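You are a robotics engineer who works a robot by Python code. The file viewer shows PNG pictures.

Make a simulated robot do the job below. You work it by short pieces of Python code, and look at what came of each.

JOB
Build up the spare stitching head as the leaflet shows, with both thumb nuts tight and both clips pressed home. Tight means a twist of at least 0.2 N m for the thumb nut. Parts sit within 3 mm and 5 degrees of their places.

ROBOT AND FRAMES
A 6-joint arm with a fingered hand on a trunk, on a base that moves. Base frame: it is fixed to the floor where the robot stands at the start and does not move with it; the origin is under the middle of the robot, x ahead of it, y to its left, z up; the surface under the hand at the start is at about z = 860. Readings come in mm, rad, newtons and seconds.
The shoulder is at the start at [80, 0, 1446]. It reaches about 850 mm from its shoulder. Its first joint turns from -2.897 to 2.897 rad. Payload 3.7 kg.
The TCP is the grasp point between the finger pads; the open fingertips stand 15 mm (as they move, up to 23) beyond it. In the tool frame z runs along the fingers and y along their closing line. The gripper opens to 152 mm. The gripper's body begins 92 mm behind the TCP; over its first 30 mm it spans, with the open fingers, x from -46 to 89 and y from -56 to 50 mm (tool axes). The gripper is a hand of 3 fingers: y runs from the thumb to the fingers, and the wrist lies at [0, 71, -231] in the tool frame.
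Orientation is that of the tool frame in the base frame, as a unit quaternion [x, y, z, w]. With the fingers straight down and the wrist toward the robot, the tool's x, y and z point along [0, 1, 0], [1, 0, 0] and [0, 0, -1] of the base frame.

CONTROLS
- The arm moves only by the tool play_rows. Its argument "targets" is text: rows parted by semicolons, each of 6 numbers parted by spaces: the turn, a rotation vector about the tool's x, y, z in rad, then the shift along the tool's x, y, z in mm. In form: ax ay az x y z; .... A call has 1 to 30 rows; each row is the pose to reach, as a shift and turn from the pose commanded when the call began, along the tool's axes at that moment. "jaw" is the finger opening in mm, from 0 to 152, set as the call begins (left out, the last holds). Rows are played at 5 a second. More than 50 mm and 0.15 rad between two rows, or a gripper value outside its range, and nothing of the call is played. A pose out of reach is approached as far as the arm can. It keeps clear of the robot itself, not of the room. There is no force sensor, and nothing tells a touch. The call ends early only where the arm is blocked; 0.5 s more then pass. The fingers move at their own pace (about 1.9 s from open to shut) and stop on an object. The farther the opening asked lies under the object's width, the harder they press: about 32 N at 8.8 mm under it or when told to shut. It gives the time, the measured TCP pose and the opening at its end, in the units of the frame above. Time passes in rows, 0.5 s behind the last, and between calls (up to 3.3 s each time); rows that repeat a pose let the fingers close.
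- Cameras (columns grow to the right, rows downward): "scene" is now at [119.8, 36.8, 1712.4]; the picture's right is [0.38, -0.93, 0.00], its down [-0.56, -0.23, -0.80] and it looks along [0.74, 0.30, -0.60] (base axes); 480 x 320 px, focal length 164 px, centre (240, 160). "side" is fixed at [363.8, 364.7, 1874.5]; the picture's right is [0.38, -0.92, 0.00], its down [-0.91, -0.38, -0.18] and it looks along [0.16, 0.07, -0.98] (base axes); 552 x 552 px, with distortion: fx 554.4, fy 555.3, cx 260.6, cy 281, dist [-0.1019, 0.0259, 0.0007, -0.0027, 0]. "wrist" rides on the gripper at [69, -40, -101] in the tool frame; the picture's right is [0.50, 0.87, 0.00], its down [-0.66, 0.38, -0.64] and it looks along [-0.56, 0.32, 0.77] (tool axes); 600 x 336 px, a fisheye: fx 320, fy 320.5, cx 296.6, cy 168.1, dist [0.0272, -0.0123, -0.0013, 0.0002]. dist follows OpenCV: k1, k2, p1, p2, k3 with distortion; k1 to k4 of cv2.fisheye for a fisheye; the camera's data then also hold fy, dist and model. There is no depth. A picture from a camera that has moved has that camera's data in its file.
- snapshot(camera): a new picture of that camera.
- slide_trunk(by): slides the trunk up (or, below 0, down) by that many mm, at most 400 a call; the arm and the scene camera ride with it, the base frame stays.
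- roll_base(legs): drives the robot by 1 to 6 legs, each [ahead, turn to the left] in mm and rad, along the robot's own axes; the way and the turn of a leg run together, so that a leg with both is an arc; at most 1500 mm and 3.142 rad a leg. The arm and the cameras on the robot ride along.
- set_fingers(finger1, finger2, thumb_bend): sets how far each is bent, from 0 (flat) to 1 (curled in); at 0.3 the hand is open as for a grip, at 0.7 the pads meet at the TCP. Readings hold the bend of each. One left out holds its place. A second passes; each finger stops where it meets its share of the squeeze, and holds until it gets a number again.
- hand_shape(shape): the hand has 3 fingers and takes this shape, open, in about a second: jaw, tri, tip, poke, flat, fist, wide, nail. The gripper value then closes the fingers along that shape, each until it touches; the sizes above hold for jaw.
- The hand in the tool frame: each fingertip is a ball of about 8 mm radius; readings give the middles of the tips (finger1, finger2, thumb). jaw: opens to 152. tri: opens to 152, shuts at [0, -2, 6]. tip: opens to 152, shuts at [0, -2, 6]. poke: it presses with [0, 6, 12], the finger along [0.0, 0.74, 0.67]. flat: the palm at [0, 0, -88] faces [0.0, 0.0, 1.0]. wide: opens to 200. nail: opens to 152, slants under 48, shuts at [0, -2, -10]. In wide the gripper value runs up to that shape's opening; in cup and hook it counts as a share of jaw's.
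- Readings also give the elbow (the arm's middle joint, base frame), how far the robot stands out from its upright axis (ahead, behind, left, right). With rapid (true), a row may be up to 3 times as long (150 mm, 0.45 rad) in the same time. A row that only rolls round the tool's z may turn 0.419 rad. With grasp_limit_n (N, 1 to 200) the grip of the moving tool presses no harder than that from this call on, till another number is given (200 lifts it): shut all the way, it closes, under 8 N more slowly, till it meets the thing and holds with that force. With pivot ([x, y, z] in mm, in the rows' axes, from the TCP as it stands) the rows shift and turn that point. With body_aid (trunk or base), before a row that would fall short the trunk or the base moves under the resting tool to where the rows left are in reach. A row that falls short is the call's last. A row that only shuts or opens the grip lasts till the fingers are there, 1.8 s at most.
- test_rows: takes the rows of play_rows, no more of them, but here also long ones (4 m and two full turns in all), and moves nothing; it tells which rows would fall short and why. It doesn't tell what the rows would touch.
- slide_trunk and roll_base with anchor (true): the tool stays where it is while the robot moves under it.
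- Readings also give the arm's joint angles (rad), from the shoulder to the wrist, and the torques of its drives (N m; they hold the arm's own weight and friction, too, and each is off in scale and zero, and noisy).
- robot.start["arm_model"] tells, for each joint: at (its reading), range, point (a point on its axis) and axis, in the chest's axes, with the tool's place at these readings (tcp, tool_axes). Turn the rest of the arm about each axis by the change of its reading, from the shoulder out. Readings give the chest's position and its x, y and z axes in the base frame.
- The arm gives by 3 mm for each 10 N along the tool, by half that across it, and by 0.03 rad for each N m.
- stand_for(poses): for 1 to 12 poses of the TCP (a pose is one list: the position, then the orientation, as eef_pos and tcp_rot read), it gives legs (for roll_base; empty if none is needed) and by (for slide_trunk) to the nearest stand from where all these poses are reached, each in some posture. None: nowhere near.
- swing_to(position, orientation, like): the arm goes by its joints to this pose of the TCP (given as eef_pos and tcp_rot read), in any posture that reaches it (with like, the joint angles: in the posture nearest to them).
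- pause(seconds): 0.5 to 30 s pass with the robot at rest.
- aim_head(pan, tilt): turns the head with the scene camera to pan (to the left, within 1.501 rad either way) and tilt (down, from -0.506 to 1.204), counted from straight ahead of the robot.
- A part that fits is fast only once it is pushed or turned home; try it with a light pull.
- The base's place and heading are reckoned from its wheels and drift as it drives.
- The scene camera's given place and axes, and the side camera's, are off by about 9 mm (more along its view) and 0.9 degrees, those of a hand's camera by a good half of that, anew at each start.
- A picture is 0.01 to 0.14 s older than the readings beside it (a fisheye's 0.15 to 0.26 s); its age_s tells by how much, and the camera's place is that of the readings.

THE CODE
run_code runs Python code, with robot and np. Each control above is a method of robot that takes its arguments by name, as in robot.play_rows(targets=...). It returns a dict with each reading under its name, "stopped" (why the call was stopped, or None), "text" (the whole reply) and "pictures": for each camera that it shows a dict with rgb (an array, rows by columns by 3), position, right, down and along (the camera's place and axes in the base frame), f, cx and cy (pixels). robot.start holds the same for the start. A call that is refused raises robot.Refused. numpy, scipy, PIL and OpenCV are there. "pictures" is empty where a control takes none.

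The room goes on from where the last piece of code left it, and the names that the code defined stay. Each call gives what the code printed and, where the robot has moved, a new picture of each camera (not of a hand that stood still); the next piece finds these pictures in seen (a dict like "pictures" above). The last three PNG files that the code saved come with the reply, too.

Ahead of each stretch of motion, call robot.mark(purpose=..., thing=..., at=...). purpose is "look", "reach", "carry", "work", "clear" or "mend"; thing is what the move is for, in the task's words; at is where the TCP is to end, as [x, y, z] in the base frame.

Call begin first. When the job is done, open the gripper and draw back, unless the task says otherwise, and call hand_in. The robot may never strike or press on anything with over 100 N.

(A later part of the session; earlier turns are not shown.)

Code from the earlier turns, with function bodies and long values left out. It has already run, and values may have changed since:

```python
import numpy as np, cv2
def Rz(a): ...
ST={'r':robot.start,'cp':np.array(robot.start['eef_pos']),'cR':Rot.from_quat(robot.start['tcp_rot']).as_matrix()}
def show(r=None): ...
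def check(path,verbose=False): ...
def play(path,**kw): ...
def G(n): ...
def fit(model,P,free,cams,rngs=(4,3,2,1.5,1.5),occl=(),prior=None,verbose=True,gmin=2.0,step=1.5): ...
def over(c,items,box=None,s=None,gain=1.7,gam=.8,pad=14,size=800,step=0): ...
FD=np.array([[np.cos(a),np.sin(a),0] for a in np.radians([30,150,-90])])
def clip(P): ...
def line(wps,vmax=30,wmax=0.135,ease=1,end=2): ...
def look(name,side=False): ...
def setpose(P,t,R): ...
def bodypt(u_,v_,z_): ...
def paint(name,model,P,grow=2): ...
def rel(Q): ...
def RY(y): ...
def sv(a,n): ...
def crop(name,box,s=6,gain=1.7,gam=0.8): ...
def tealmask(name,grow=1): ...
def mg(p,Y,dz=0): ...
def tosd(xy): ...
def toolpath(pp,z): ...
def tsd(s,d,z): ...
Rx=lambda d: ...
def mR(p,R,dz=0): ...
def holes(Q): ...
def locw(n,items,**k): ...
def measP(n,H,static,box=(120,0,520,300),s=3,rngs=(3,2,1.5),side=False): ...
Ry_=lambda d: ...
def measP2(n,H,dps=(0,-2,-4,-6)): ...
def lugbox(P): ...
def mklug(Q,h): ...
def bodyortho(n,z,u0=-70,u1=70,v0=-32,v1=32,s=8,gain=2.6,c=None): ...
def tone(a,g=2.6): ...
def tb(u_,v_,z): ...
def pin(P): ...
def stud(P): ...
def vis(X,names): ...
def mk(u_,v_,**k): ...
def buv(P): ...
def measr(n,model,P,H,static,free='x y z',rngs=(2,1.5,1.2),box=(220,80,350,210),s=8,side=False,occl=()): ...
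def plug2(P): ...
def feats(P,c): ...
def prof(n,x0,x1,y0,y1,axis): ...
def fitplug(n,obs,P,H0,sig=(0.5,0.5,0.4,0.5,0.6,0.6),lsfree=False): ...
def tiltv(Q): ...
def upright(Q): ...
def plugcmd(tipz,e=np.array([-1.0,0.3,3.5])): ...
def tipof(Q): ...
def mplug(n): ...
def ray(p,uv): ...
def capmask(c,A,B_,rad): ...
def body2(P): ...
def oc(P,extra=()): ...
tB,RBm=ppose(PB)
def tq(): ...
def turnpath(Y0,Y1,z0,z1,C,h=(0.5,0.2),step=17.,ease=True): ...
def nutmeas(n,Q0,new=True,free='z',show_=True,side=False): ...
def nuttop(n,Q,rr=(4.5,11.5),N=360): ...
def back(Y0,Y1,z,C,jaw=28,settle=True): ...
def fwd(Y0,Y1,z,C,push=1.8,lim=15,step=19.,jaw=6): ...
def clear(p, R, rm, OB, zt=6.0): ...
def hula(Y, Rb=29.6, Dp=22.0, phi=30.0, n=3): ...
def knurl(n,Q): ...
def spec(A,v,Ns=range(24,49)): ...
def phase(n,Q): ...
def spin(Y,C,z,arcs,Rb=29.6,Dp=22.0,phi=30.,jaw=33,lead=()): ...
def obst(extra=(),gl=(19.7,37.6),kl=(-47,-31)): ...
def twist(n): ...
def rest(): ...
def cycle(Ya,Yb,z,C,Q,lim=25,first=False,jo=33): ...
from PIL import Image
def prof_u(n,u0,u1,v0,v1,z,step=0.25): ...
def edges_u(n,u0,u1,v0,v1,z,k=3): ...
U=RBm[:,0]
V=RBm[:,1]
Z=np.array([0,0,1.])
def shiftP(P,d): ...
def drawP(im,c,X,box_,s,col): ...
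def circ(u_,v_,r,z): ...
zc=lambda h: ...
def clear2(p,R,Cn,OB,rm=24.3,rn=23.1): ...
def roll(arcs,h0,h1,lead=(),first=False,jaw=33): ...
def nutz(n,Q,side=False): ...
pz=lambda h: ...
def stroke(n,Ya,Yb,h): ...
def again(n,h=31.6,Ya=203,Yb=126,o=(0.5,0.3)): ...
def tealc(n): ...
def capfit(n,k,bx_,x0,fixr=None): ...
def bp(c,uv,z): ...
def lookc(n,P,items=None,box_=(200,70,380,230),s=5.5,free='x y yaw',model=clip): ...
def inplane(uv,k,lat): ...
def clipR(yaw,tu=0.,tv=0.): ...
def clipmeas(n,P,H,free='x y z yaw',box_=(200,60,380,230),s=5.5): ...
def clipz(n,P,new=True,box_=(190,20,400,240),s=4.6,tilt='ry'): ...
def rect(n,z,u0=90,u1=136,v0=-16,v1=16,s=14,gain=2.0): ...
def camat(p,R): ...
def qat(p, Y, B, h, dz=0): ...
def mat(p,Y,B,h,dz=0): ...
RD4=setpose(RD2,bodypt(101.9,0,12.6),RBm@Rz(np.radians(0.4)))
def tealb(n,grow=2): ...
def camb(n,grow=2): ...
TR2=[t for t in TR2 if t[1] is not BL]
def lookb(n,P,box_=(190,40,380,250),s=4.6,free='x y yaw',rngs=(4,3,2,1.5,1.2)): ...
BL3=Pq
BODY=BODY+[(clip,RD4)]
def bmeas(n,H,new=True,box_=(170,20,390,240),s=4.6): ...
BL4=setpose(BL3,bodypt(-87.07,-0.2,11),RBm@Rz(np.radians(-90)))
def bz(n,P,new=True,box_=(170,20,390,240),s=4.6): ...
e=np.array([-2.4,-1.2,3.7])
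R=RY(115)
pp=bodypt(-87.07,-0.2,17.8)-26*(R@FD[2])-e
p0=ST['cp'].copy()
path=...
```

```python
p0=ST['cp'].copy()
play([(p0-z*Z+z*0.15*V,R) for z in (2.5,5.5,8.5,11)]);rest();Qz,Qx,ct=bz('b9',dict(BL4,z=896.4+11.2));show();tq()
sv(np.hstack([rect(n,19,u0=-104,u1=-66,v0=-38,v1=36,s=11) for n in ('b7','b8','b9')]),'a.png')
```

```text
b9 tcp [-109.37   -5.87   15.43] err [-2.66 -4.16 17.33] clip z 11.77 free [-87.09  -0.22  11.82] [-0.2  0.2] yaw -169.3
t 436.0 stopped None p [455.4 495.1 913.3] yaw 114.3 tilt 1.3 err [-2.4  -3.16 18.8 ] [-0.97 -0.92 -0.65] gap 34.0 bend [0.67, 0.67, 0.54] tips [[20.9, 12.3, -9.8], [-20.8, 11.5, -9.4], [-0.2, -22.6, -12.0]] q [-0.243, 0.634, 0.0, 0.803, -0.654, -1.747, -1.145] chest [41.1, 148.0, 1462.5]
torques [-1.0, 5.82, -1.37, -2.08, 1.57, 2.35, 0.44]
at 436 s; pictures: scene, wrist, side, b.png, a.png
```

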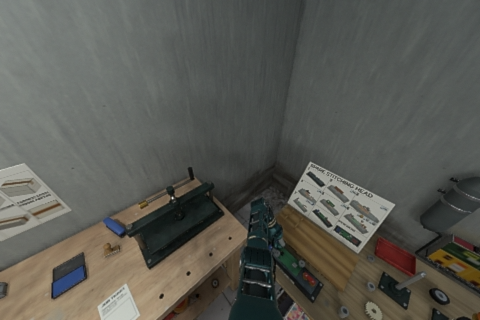

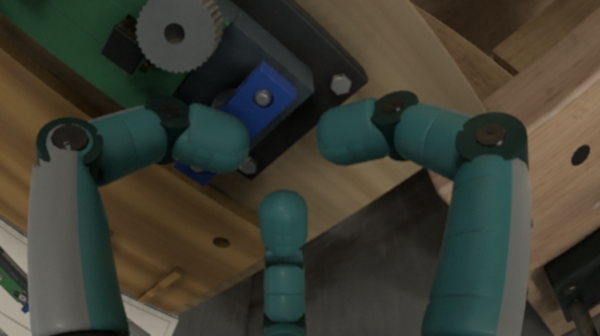

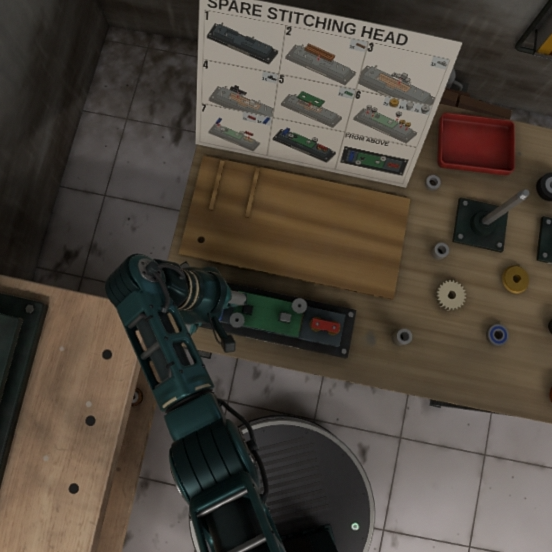

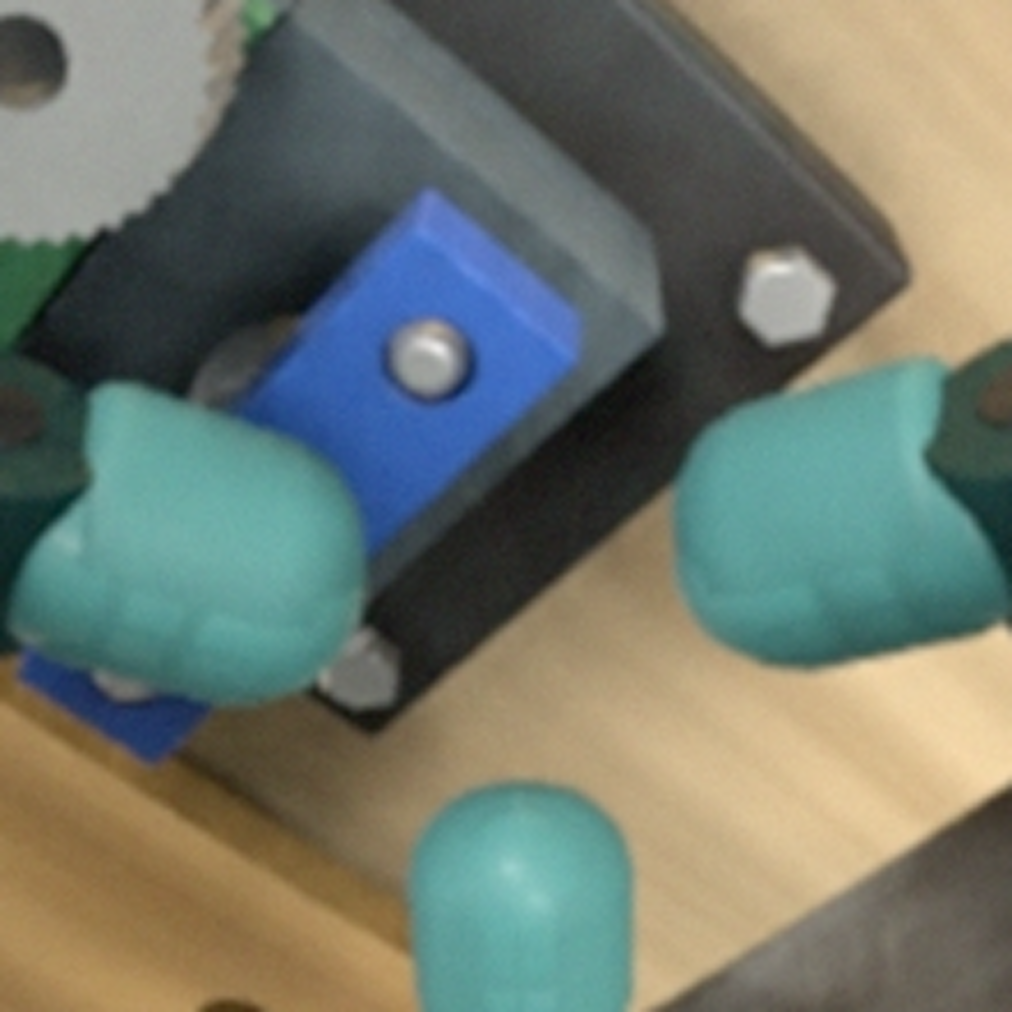

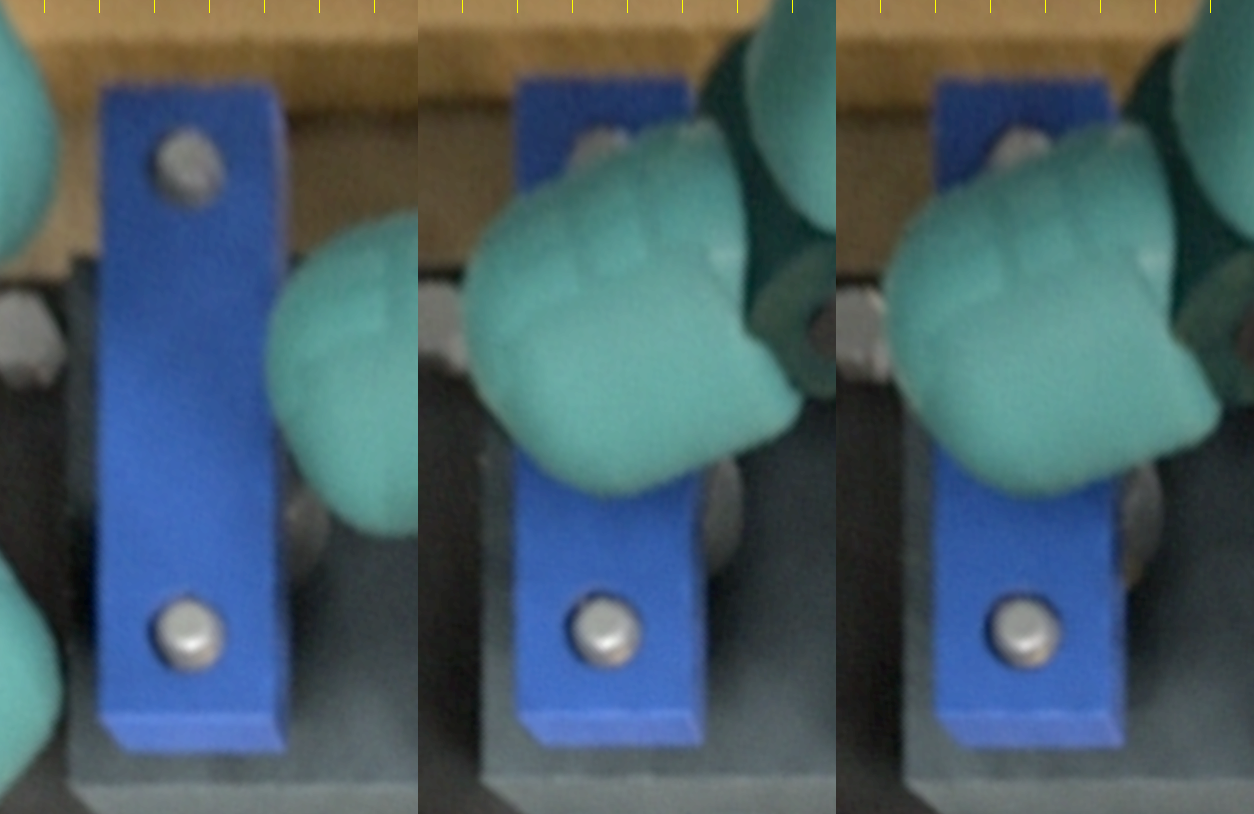

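```python
R=RY(101);pg=bodypt(-93.4,3.2,11.0)-np.array([-2.4,-1.3,3.7]);p0=ST['cp'].copy()
print([mR(pg+[0,0,z],R) for z in (15,0)])
robot.mark(purpose='work',thing='blue clip (light pull to test it)',at=[float(x) for x in pg])
hi=pp[2]+6
path=[(p0+(pp-p0)*0.5,RY(115)),(pp+[0,0,1],RY(115)),(np.r_[(pp*0.8+pg*0.2)[:2],hi],RY(112)),(np.r_[(pp*0.2+pg*0.8)[:2],hi],RY(105))]
play(path)
play([(np.r_[pg[:2],hi-2],R),(pg+[0,0,5],R),(pg+[0,0,1.2],R),(pg,R)],jaw=36);rest()
Qz,Qx,ct=bz('b10',dict(BL4,z=896.4+11.8));show();tq()
```

```text
[0.188, 0.268]
b10 tcp [-93.45   3.98  11.87] err [-1.64 -1.11  4.57] clip z 11.57 free [-86.87   0.06  11.85] [-0.7 -0.3] yaw -169.5
t 438.9 stopped None p [467.9 481.1 909.1] yaw 101.0 tilt 0.3 err [-1.47 -0.24  5.4 ] [-0.22 -0.14  0.02] gap 35.3 bend [0.66, 0.66, 0.52] tips [[22.7, 13.2, -9.8], [-23.8, 13.1, -9.5], [-0.5, -25.8, -9.0]] q [-0.18, 0.67, 0.0, 0.735, -0.579, -1.81, -0.983] chest [45.2, 151.8, 1462.5]
torques [-0.67, 15.73, -0.85, 4.26, -0.34, -0.34, -0.01]
at 439 s; pictures: scene, wrist, side, a.png, b.png
```

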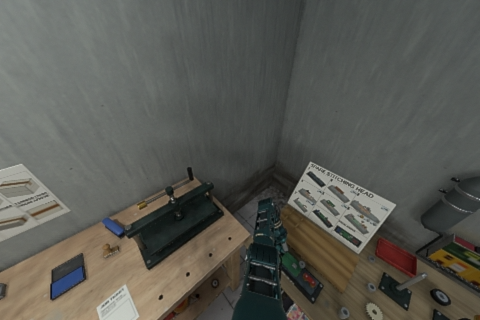

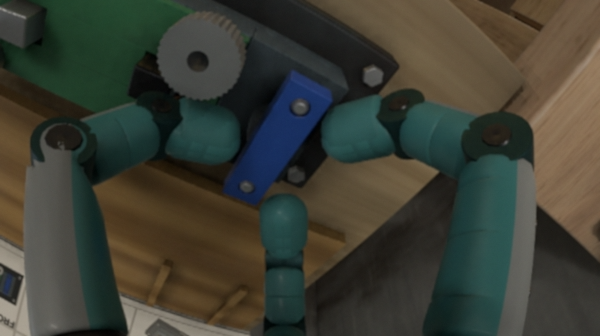

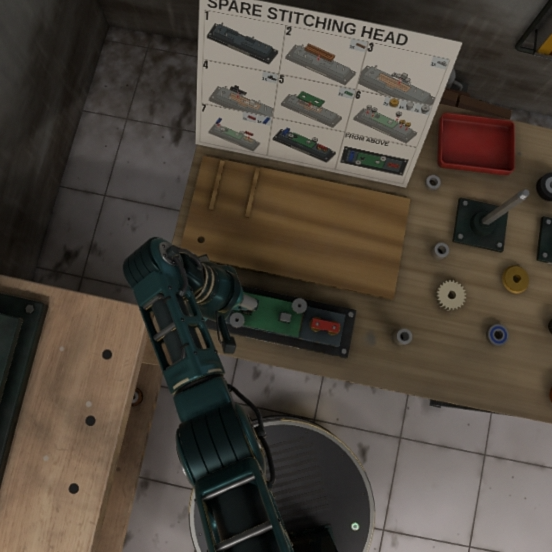

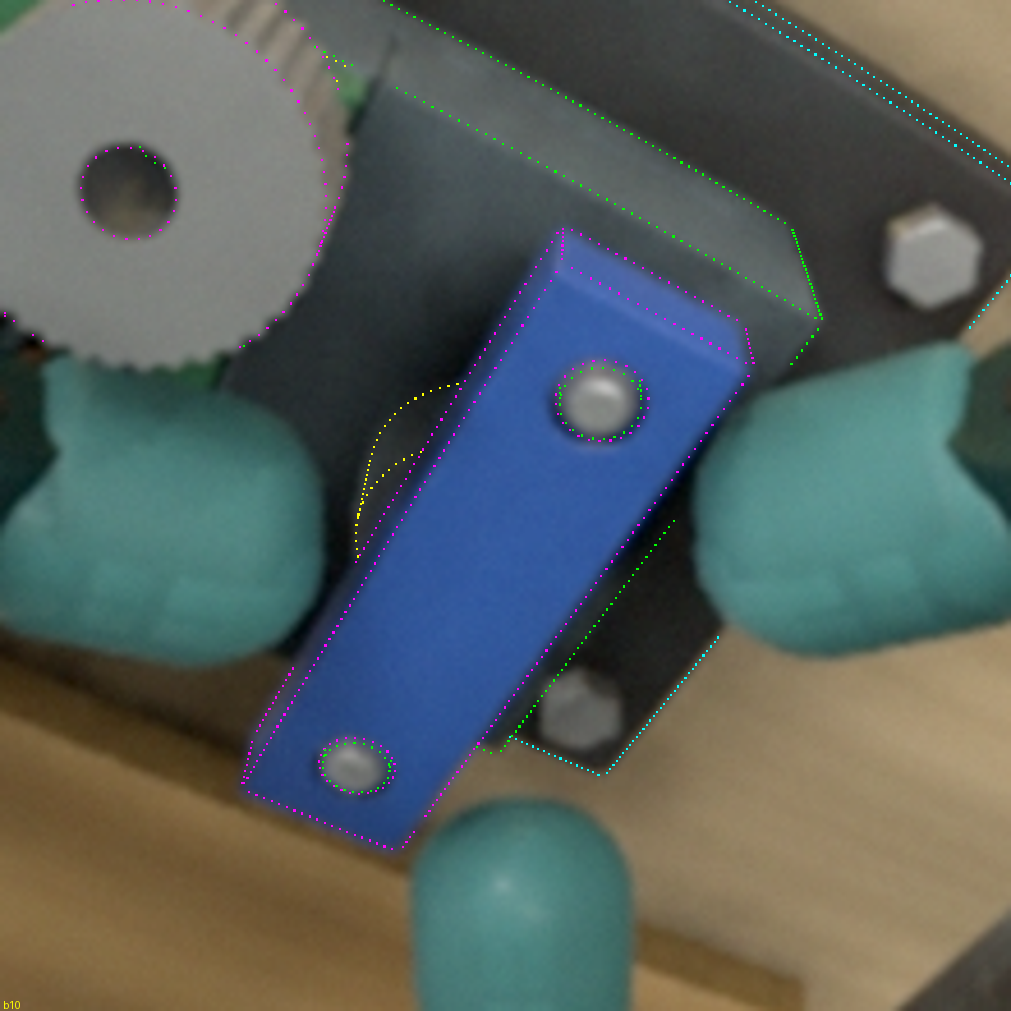

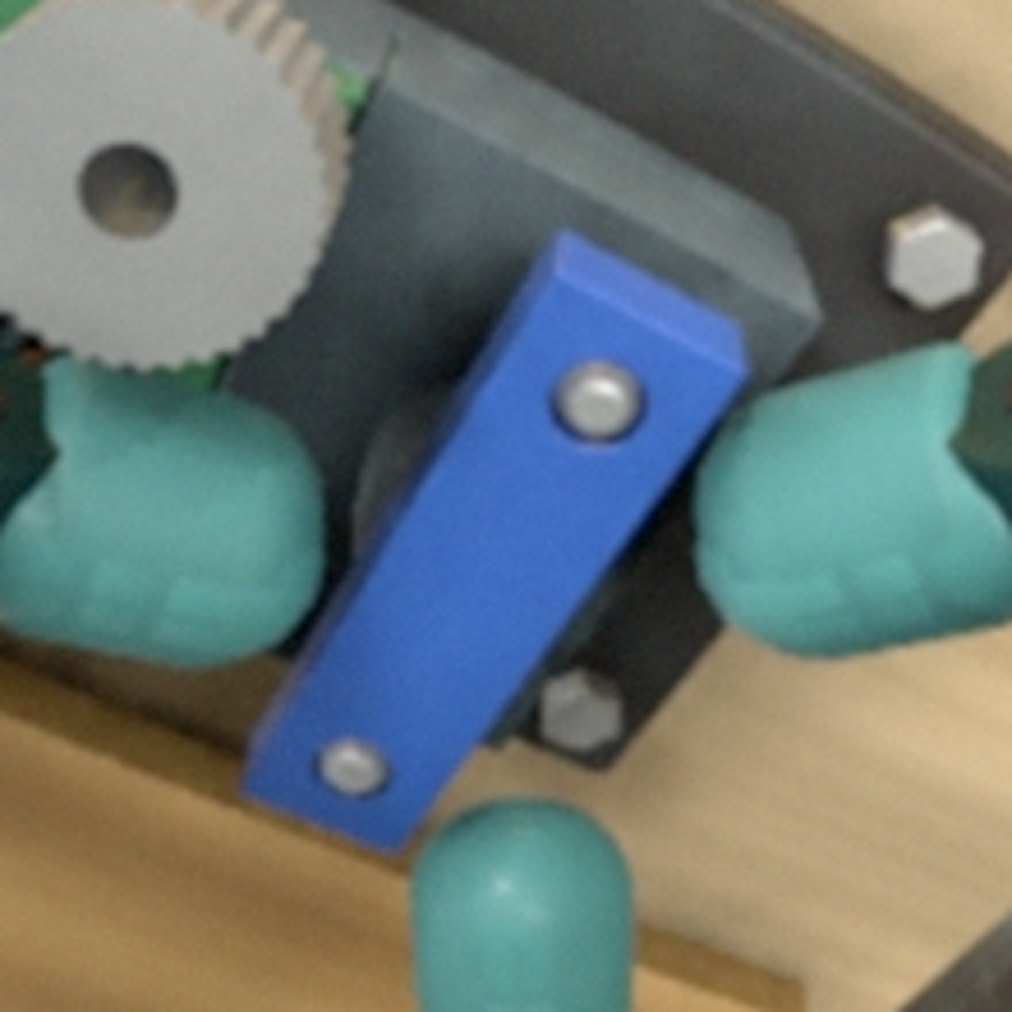

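```python
p0=ST['cp'].copy();pq=p0-1.2*Z
play([(pq,R)]*7,jaw=0,grasp_limit_n=5);Qa,Qx,ct=bz('b11',dict(BL4,z=896.4+11.8));show();tq()
play([(pq+1.4*Z,R),(pq+2.8*Z,R)]);rest();Qb,Qx,ct=bz('b12',dict(BL4,z=896.4+11.8));show();tq()
sv(np.hstack([rect(n,19,u0=-104,u1=-66,v0=-38,v1=36,s=11) for n in ('b7','b10','b11','b12')]),'a.png')
```

```text
b11 tcp [-95.15   3.17  10.62] err [-2.74  0.41  4.52] clip z 12.09 free [-86.92   0.14  11.69] [-0.6 -0.3] yaw -169.5
t 440.8 stopped None p [467.2 482.8 907.7] yaw 101.0 tilt 0.3 err [-2.17  1.46  5.2 ] [-0.22 -0.14  0.02] gap 15.9 bend [0.73, 0.73, 0.54] tips [[11.0, 6.2, -8.2], [-12.2, 7.1, -9.6], [0.5, -22.8, -10.7]] q [-0.182, 0.675, 0.0, 0.721, -0.576, -1.801, -0.976] chest [46.3, 152.4, 1463.2]
torques [0.96, 14.33, -1.09, 3.82, -1.21, -0.32, 0.11]
b12 tcp [-95.17   3.36  11.43] err [-2.56  0.47  2.53] clip z 12.00 free [-86.91   0.15  11.64] [-0.3 -0.2] yaw -169.5
t 442.0 stopped None p [467.1 482.5 909.1] yaw 101.1 tilt 0.3 err [-2.27  1.16  3.8 ] [-0.22 -0.14  0.14] gap 14.8 bend [0.73, 0.73, 0.54] tips [[11.0, 6.2, -8.2], [-12.2, 7.1, -9.6], [-0.4, -22.3, -9.5]] q [-0.18, 0.668, 0.0, 0.738, -0.578, -1.81, -0.983] chest [45.4, 153.4, 1461.7]
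torques [0.77, 17.01, -1.08, 4.76, -1.42, -0.6, 0.06]
at 442 s; pictures: scene, wrist, side, b.png, a.png
```

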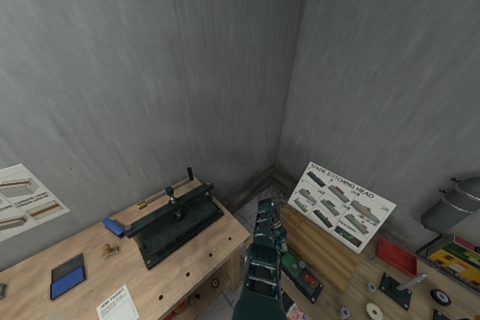

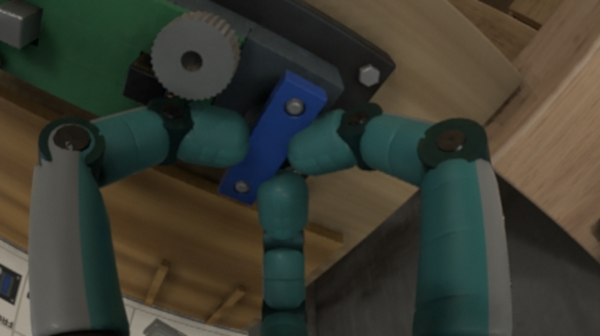

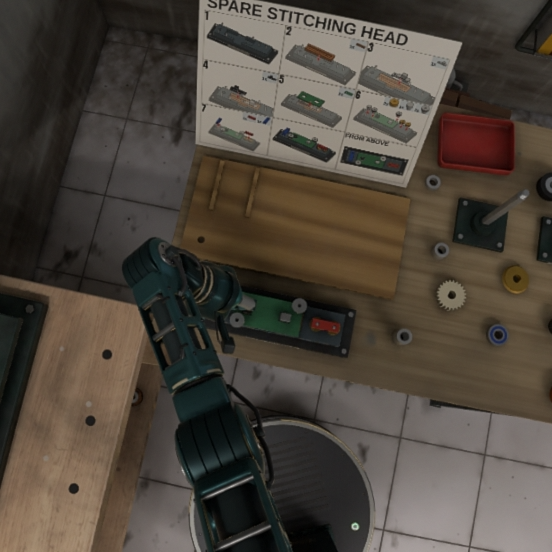

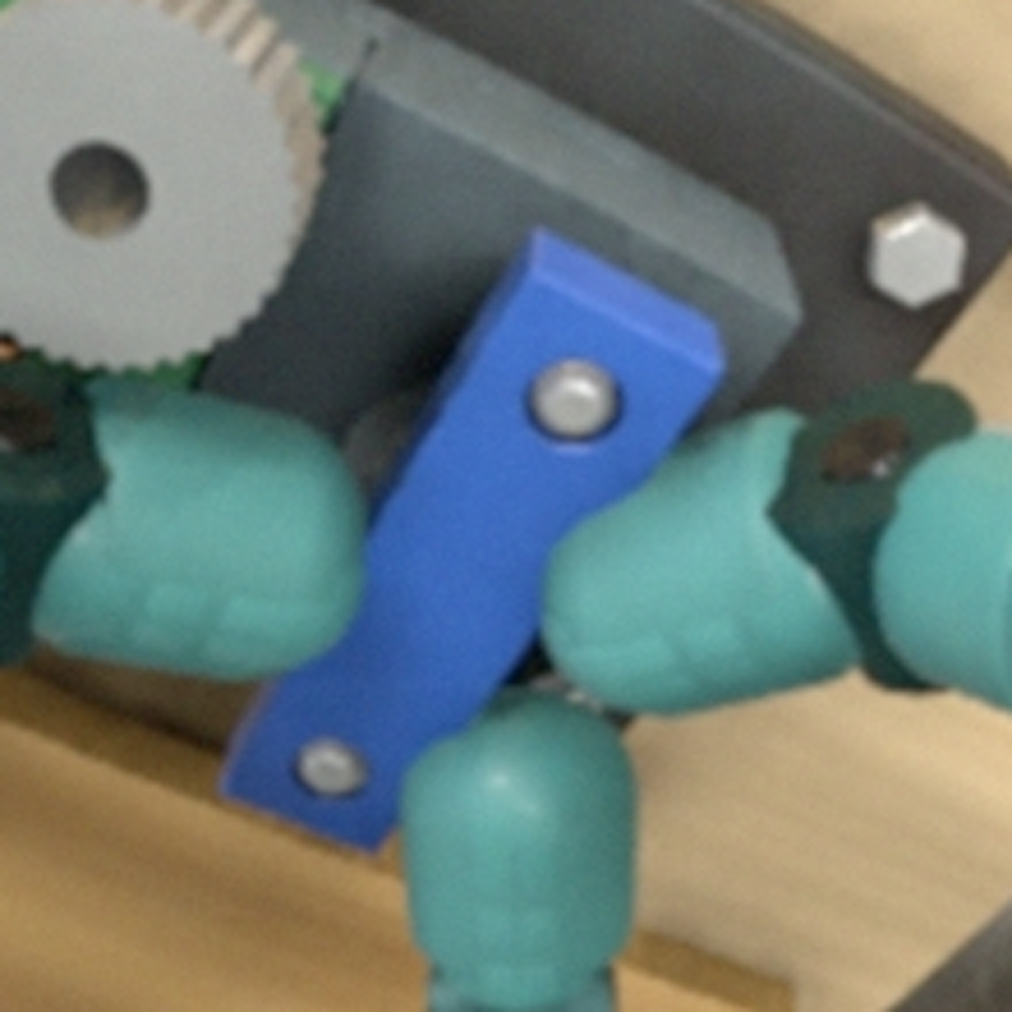

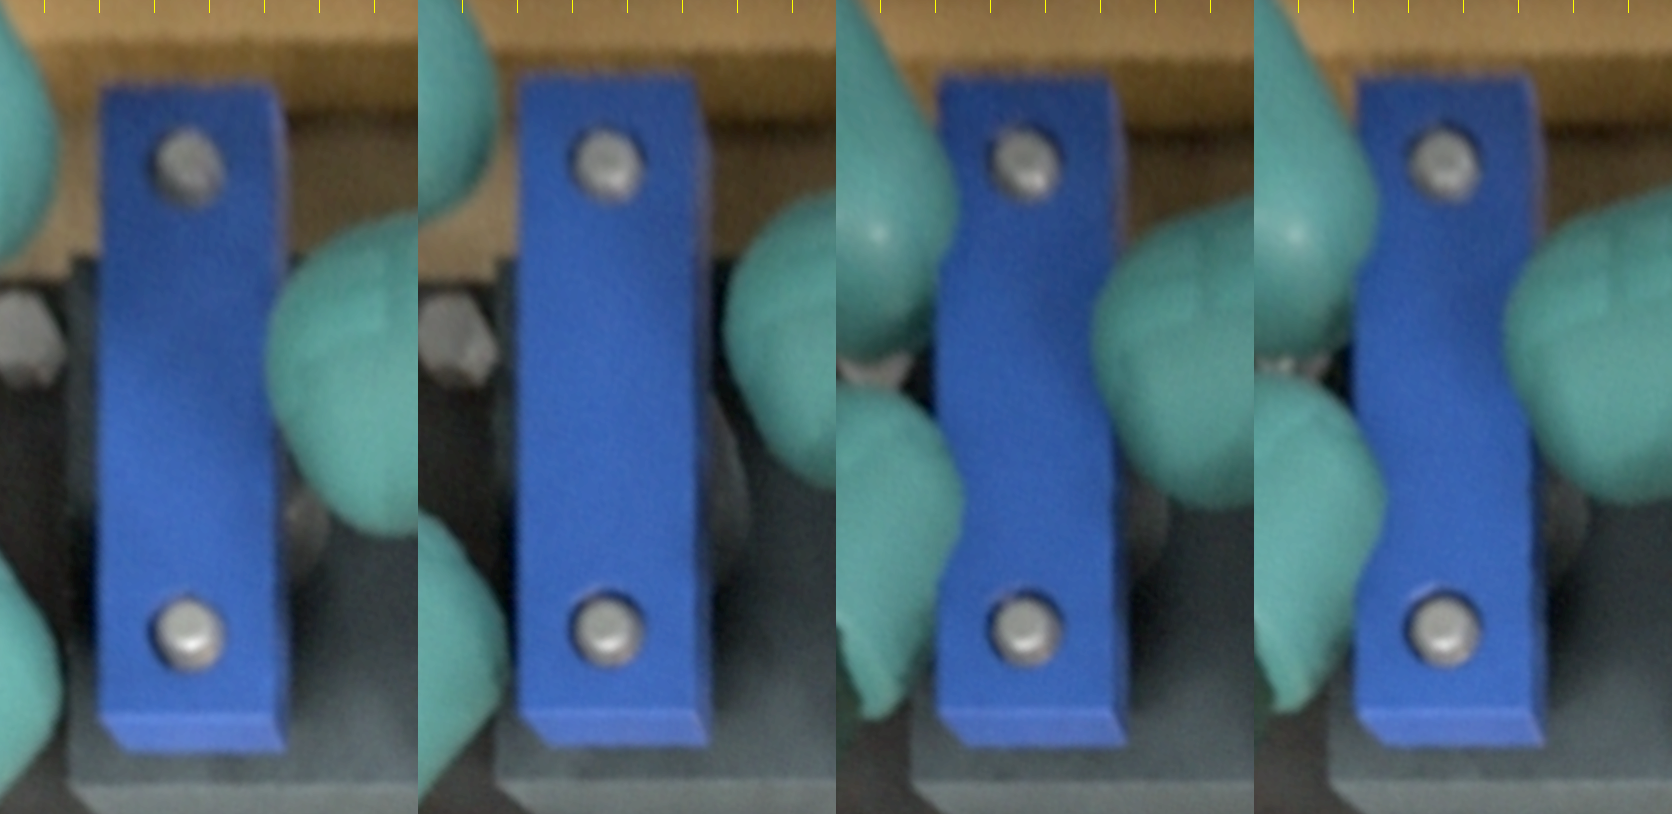

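```python
BL5=dict(BL4,z=896.4+11.8);BODY2=BODY+[(clip,BL5)]
print([(Y,mg(bodypt(105,-8,8),Y),mg(bodypt(105,-8,36),Y)) for Y in (176,180,182,184,186)])
def corridor(Y,r=29.5):
    R=RY(Y);B=[RBm.T@(R@FD[k])*r for k in range(3)];return np.round(B,1)
print(corridor(182))
```

```text
[(176, 0.25, 0.22), (180, 0.15, 0.13), (182, 0.11, 0.09), (184, 0.06, 0.05), (186, 0.01, 0.0)]
[[ 23.1 -18.3   0. ]
 [-27.4 -10.8   0. ]
 [  4.3  29.2   0. ]]
at 442 s; pictures: none, as the robot has not moved
```

```python
e2=np.array([-1.2,-0.6,3.7]);R=RY(182);pr=bodypt(104,-8.5,11.3)-e2;p0=ST['cp'].copy();R0=ST['cR'];zt=896.4+37-3.7
robot.mark(purpose='clear',thing='blue clip',at=[float(p0[0]),float(p0[1]),float(zt)])
play([(p0-1.5*Z,R0),(p0-1.0*Z,R0),(p0+8*Z,R0)],jaw=41)
p1=ST['cp'].copy();mid=(p1+pr)/2
path=line([(p1,R0),(np.r_[(p1+4*U)[:2],zt-4],RY(104)),(np.r_[(p1*0.85+pr*0.15)[:2],zt+3],RY(116)),(np.r_[mid[:2],zt+5],RY(143)),(np.r_[(p1*0.12+pr*0.88)[:2],zt+1],RY(172)),(np.r_[pr[:2],896.4+25-3.7],R)],vmax=34,wmax=0.135)
print(len(path),check(path),[np.round(RBm.T@(p+e2-tB)).astype(int).tolist() for p,_ in path]);assert check(path)>0.03
robot.mark(purpose='reach',thing='red clip (light pull to test it)',at=[float(x) for x in pr+e2])
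play(path);rest();BODY=[b for b in BODY2 if b[1] is not RD4]
Qz,Qx,ct=clipz('r20',dict(RD4),box_=(190,20,400,240));show()
```

```text
13 0.10955146887960954 [[-90, 4, 33], [-75, 3, 39], [-59, 2, 40], [-41, 1, 41], [-23, 0, 42], [-4, -1, 42], [14, -3, 42], [33, -4, 41], [52, -5, 41], [70, -6, 39], [87, -7, 36], [99, -8, 29], [104, -9, 25]]
r20 tcp [104.54  -9.74  25.86] err [-2.32 -1.35  4.56] clip z 12.77 free [101.88  -0.12  12.68] [0.  0.  0.5]
t 446.6 stopped None p [492.  283.2 922.2] yaw -178.1 tilt 0.3 err [-0.47 -1.19  4.5 ] [-0.24  0.08 -0.06] gap 41.1 bend [0.64, 0.64, 0.51] tips [[24.7, 15.1, -10.5], [-25.6, 14.3, -10.5], [0.2, -28.7, -9.6]] q [0.356, 0.068, 0.0, 1.747, -0.171, -1.138, -2.89] chest [46.3, 152.0, 1462.5]
at 447 s; pictures: scene, wrist, side, a.png, b.png
```

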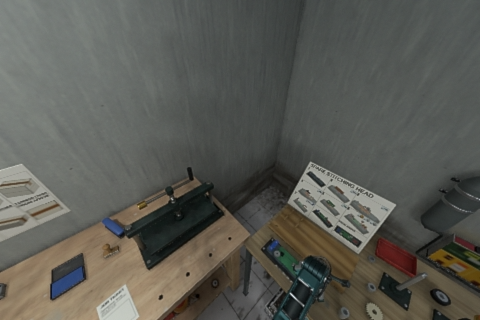

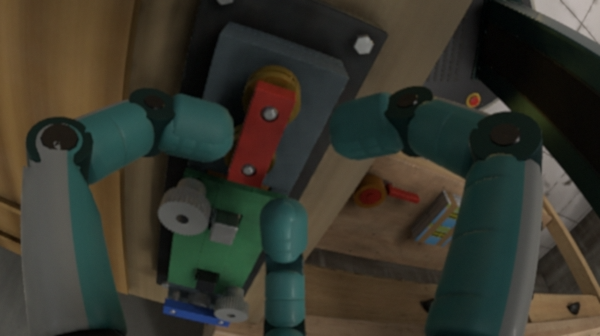

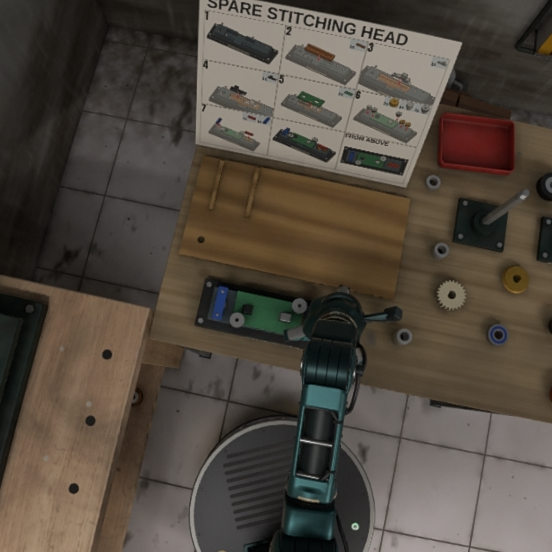

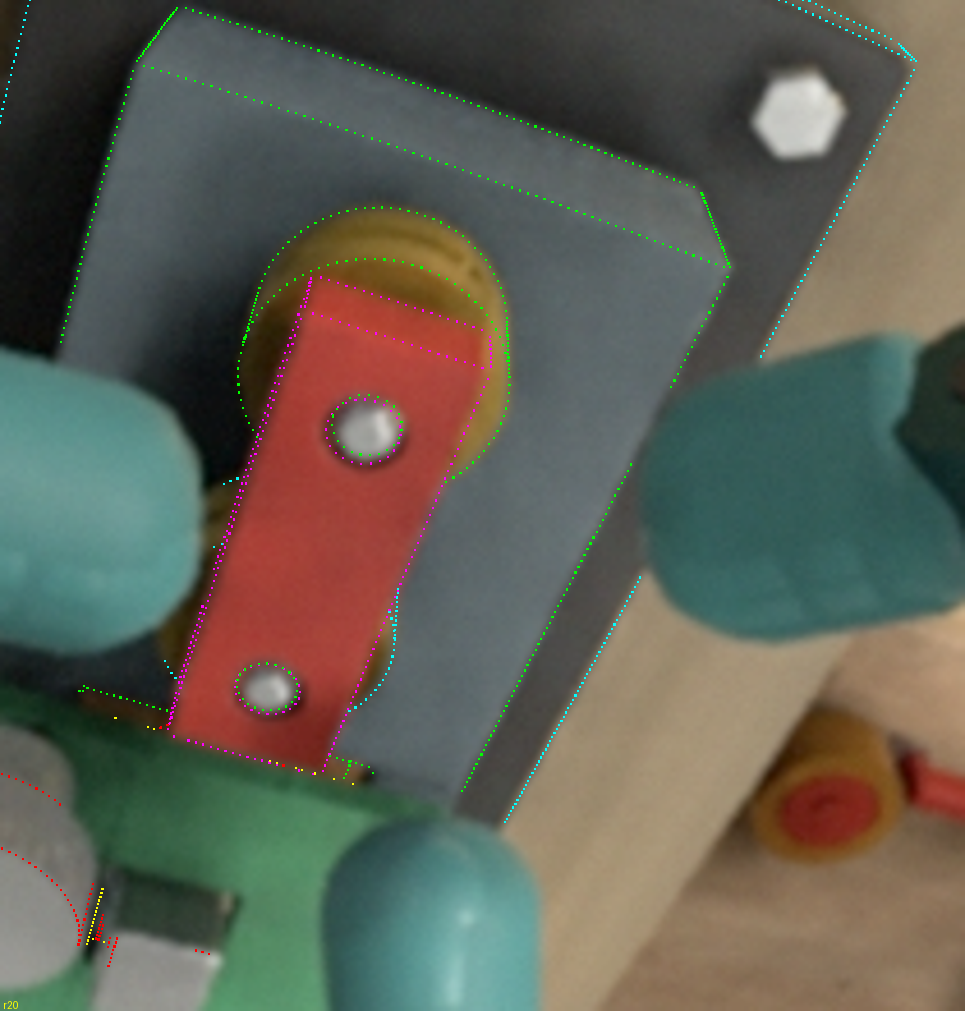

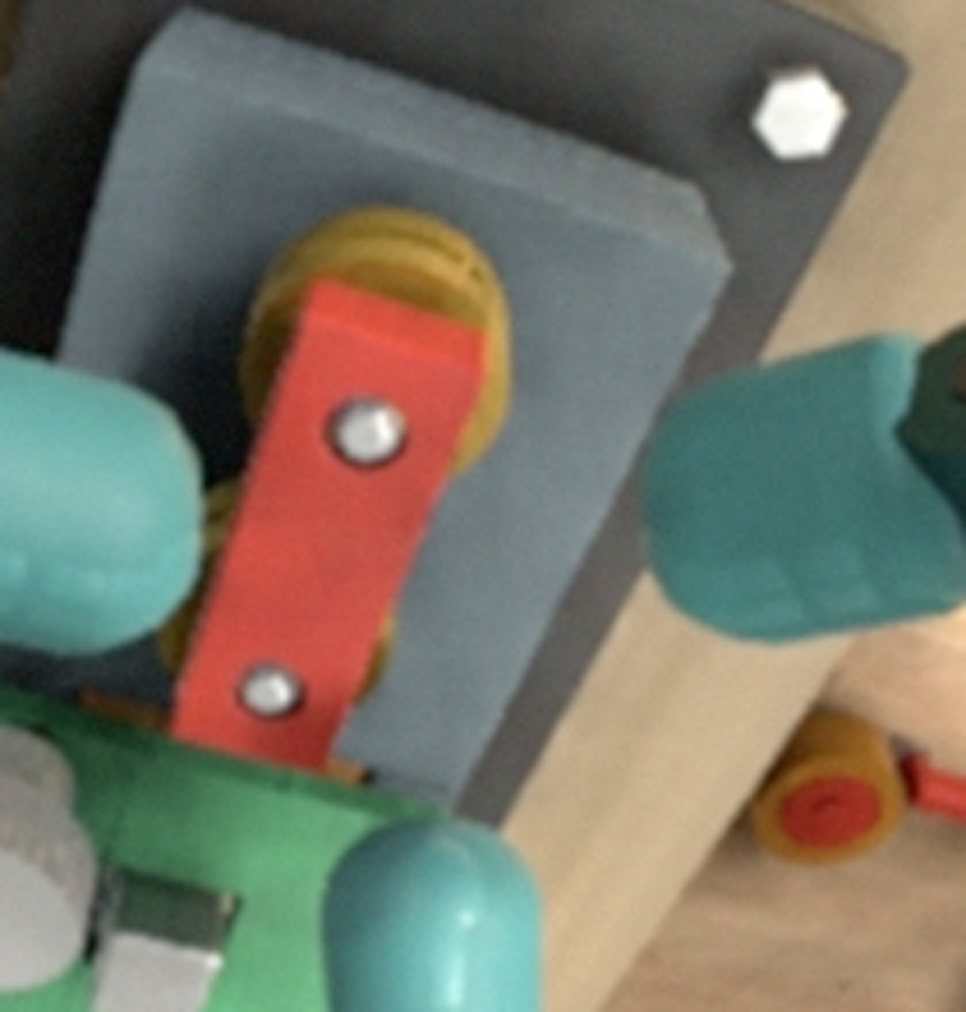

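```python
RD5=dict(Qx);p0=ST['cp'].copy();R=ST['cR'];d=RBm@np.array([-0.4,1.2,11.5-25.86])
robot.mark(purpose='work',thing='red clip (light pull to test it)',at=[float(x) for x in bodypt(104,-8.5,11.5)])
play([(p0+d*[1,1,t],R) for t in (0.45,0.85,1.0)]);pq=ST['cp'].copy()
play([(pq,R)]*9,jaw=0,grasp_limit_n=5);Qa,Qx,ct=clipz('r21',RD5);show();tq()
play([(pq+1.4*Z,R),(pq+2.8*Z,R)]);rest();Qb,Qx,ct=clipz('r22',RD5);show();tq()
sv(np.vstack([rect(n,19.8,u0=72,s=11) for n in ('r20','r21','r22')]),'a.png')
```

```text
r21 tcp [102.78 -11.43  11.12] err [-5.41 -0.54  4.18] clip z 12.83 free [101.82  -0.04  12.71] [0.  0.  0.1]
t 451.0 stopped None p [489.  286.3 908.4] yaw -178.1 tilt 0.3 err [-4.57  1.3   5.06] [-0.24  0.08 -0.06] gap 22.9 bend [0.75, 0.74, 0.49] tips [[4.2, 3.4, -8.5], [-6.6, 4.2, -7.7], [0.2, -30.0, -8.7]] q [0.351, 0.063, 0.0, 1.696, -0.176, -1.086, -2.876] chest [44.8, 152.9, 1462.0]
torques [-0.37, 9.95, -0.55, 6.45, -0.48, 1.62, -0.06]
r22 tcp [103.05 -11.71  12.76] err [-5.64 -0.86  3.01] clip z 12.78 free [101.45  -0.24  11.79] [0.  0.  0.4]
t 454.5 stopped None p [487.6 285.  910.4] yaw -178.1 tilt 0.3 err [-5.97  0.    4.26] [-0.25  0.24 -0.06] gap 22.9 bend [0.75, 0.74, 0.49] tips [[4.2, 3.4, -8.5], [-6.6, 4.2, -7.7], [0.2, -30.0, -8.7]] q [0.351, 0.063, 0.0, 1.703, -0.176, -1.094, -2.878] chest [45.2, 152.8, 1462.0]
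torques [-0.46, 11.89, -1.29, 8.31, -0.34, 1.51, -0.06]
at 455 s; pictures: scene, wrist, side, b.png, a.png
```

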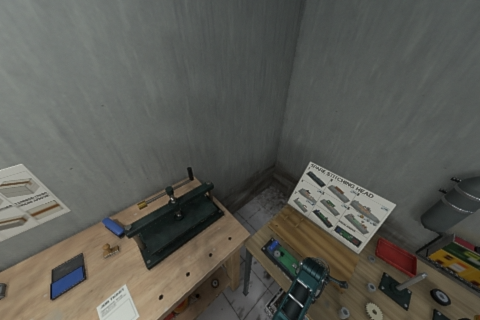

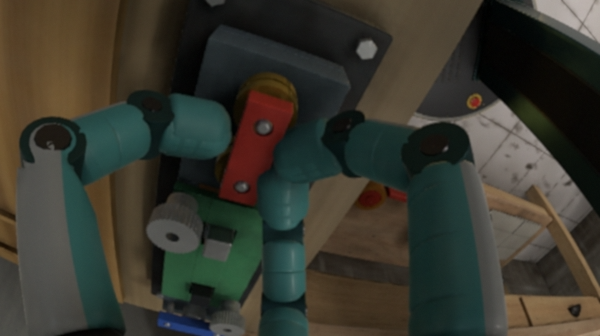

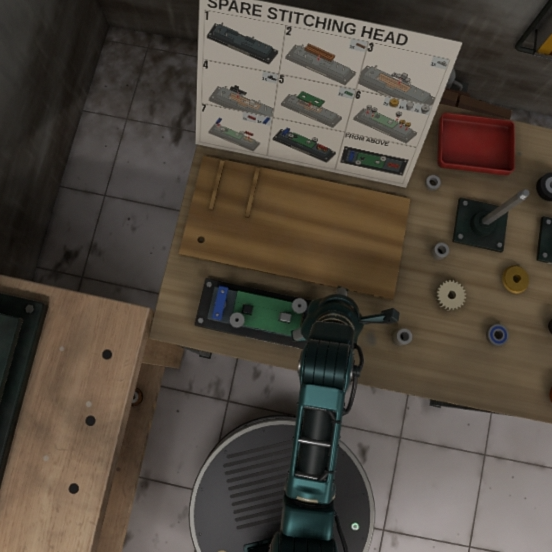

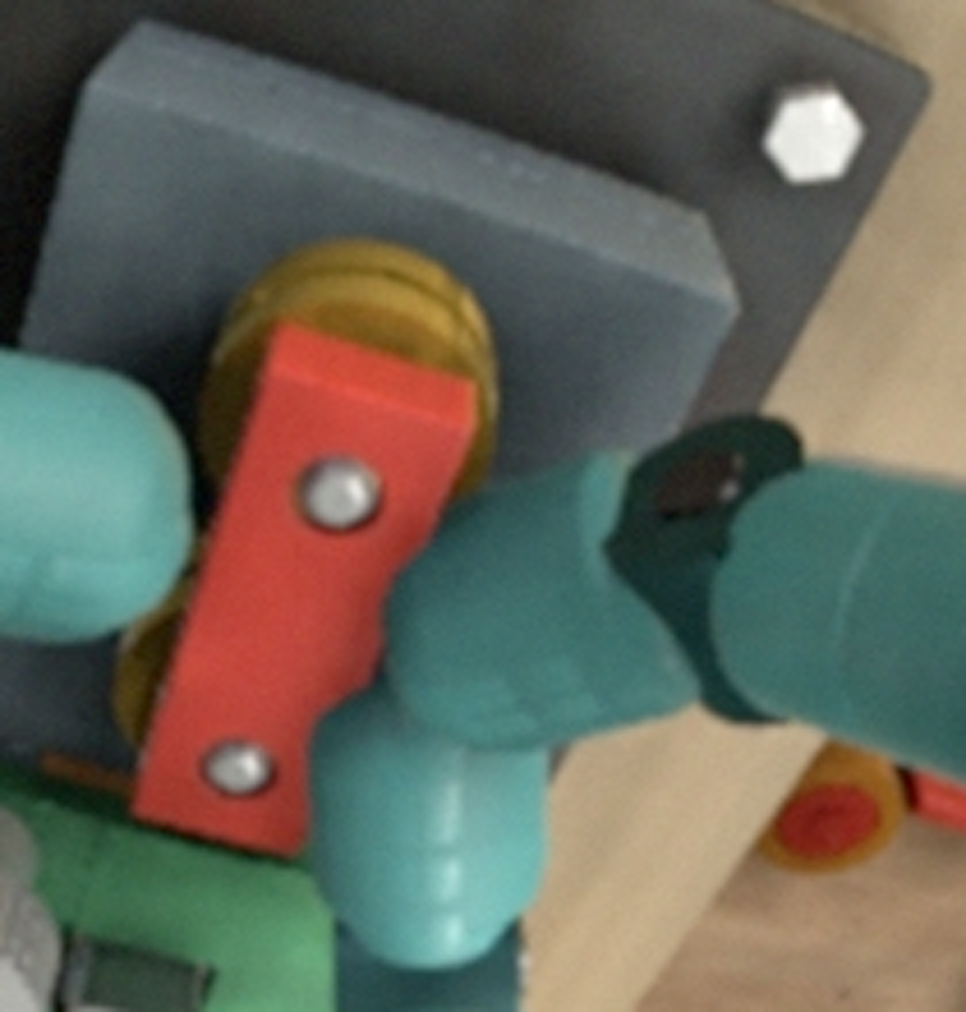

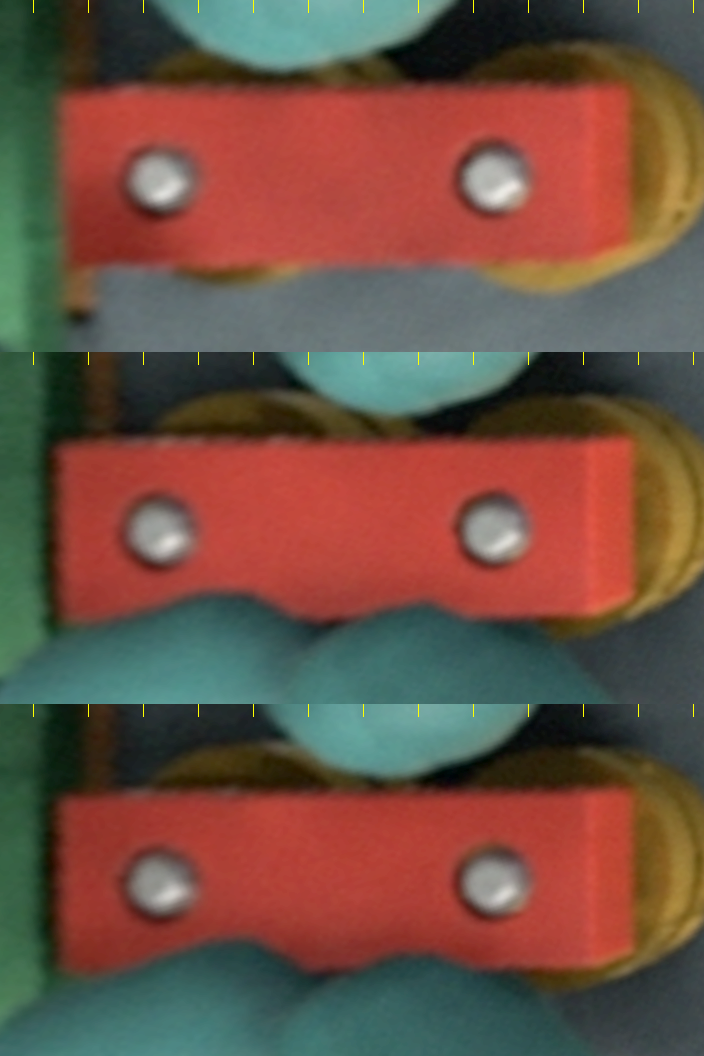

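```python
p0=ST['cp'].copy();R=ST['cR']
pE=p0+np.array([-25,20,125.]);RE=RY(165);print(mR(pE,RE))
robot.mark(purpose='clear',thing='stitching head',at=[float(x) for x in pE])
play([(p0-1.5*Z-1.0*V,R)]*3,jaw=44);show()
assert ST['r']['finger_gap']>36
p1=ST['cp'].copy()
path=line([(p1,R),(p1+[0,0,30],R),(p1+[-6,4,70],RY(176)),(pE,RE)],vmax=30);print(len(path),check(path))
play(path[:3]);play(path[3:],jaw=100);rest();show()
look('f0',True);G('f0')['fm']=tealmask('f0',3);ALL=BODY+[(clip,RD5)];c=locw('f0',ALL+TR2)
sv(crop('f0',(0,0,600,336),2.6,1.9),'a.png')
s=robot.snapshot(camera='side');s=s['pictures']['side'] if 'pictures' in s else s
Image.fromarray(s['rgb']).resize((1104,1104),Image.LANCZOS).save('side.png')
```

```text
0.37
t 456.0 stopped None p [489.4 284.9 910.6] yaw -178.2 tilt 0.3 err [-3.19  0.08  5.96] [-0.32 -0.01 -0.22] gap 46.5 bend [0.63, 0.63, 0.49] tips [[26.4, 15.2, -10.3], [-25.9, 14.8, -10.2], [-0.3, -31.6, -10.9]] q [0.353, 0.061, 0.0, 1.705, -0.176, -1.091, -2.878] chest [45.9, 150.7, 1462.3]
6 0.11274029900789984
t 458.6 stopped None p [ 465.9  303.5 1036.2] yaw 164.6 tilt 0.3 err [-2.67 -1.5   5.06] [ 0.05 -0.25 -0.44] gap 99.2 bend [0.44, 0.44, 0.44] tips [[49.9, 29.1, 6.2], [-49.8, 29.1, 6.5], [0.2, -57.9, 5.6]] q [0.211, 0.15, 0.0, 2.098, -0.417, -1.658, -2.627] chest [46.1, 150.5, 1462.3]
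f0 d [-1.58  1.32 -1.07] [0.06 0.02 0.15] n 903 med 0.18 | tcp [ 465.41  303.99 1035.2 ] yaw 164.62 | minus cmd [-3.17 -1.01  4.06] [ 0.17 -0.19 -0.38]
at 459 s; pictures: scene, wrist, side, a.png, side.png
```

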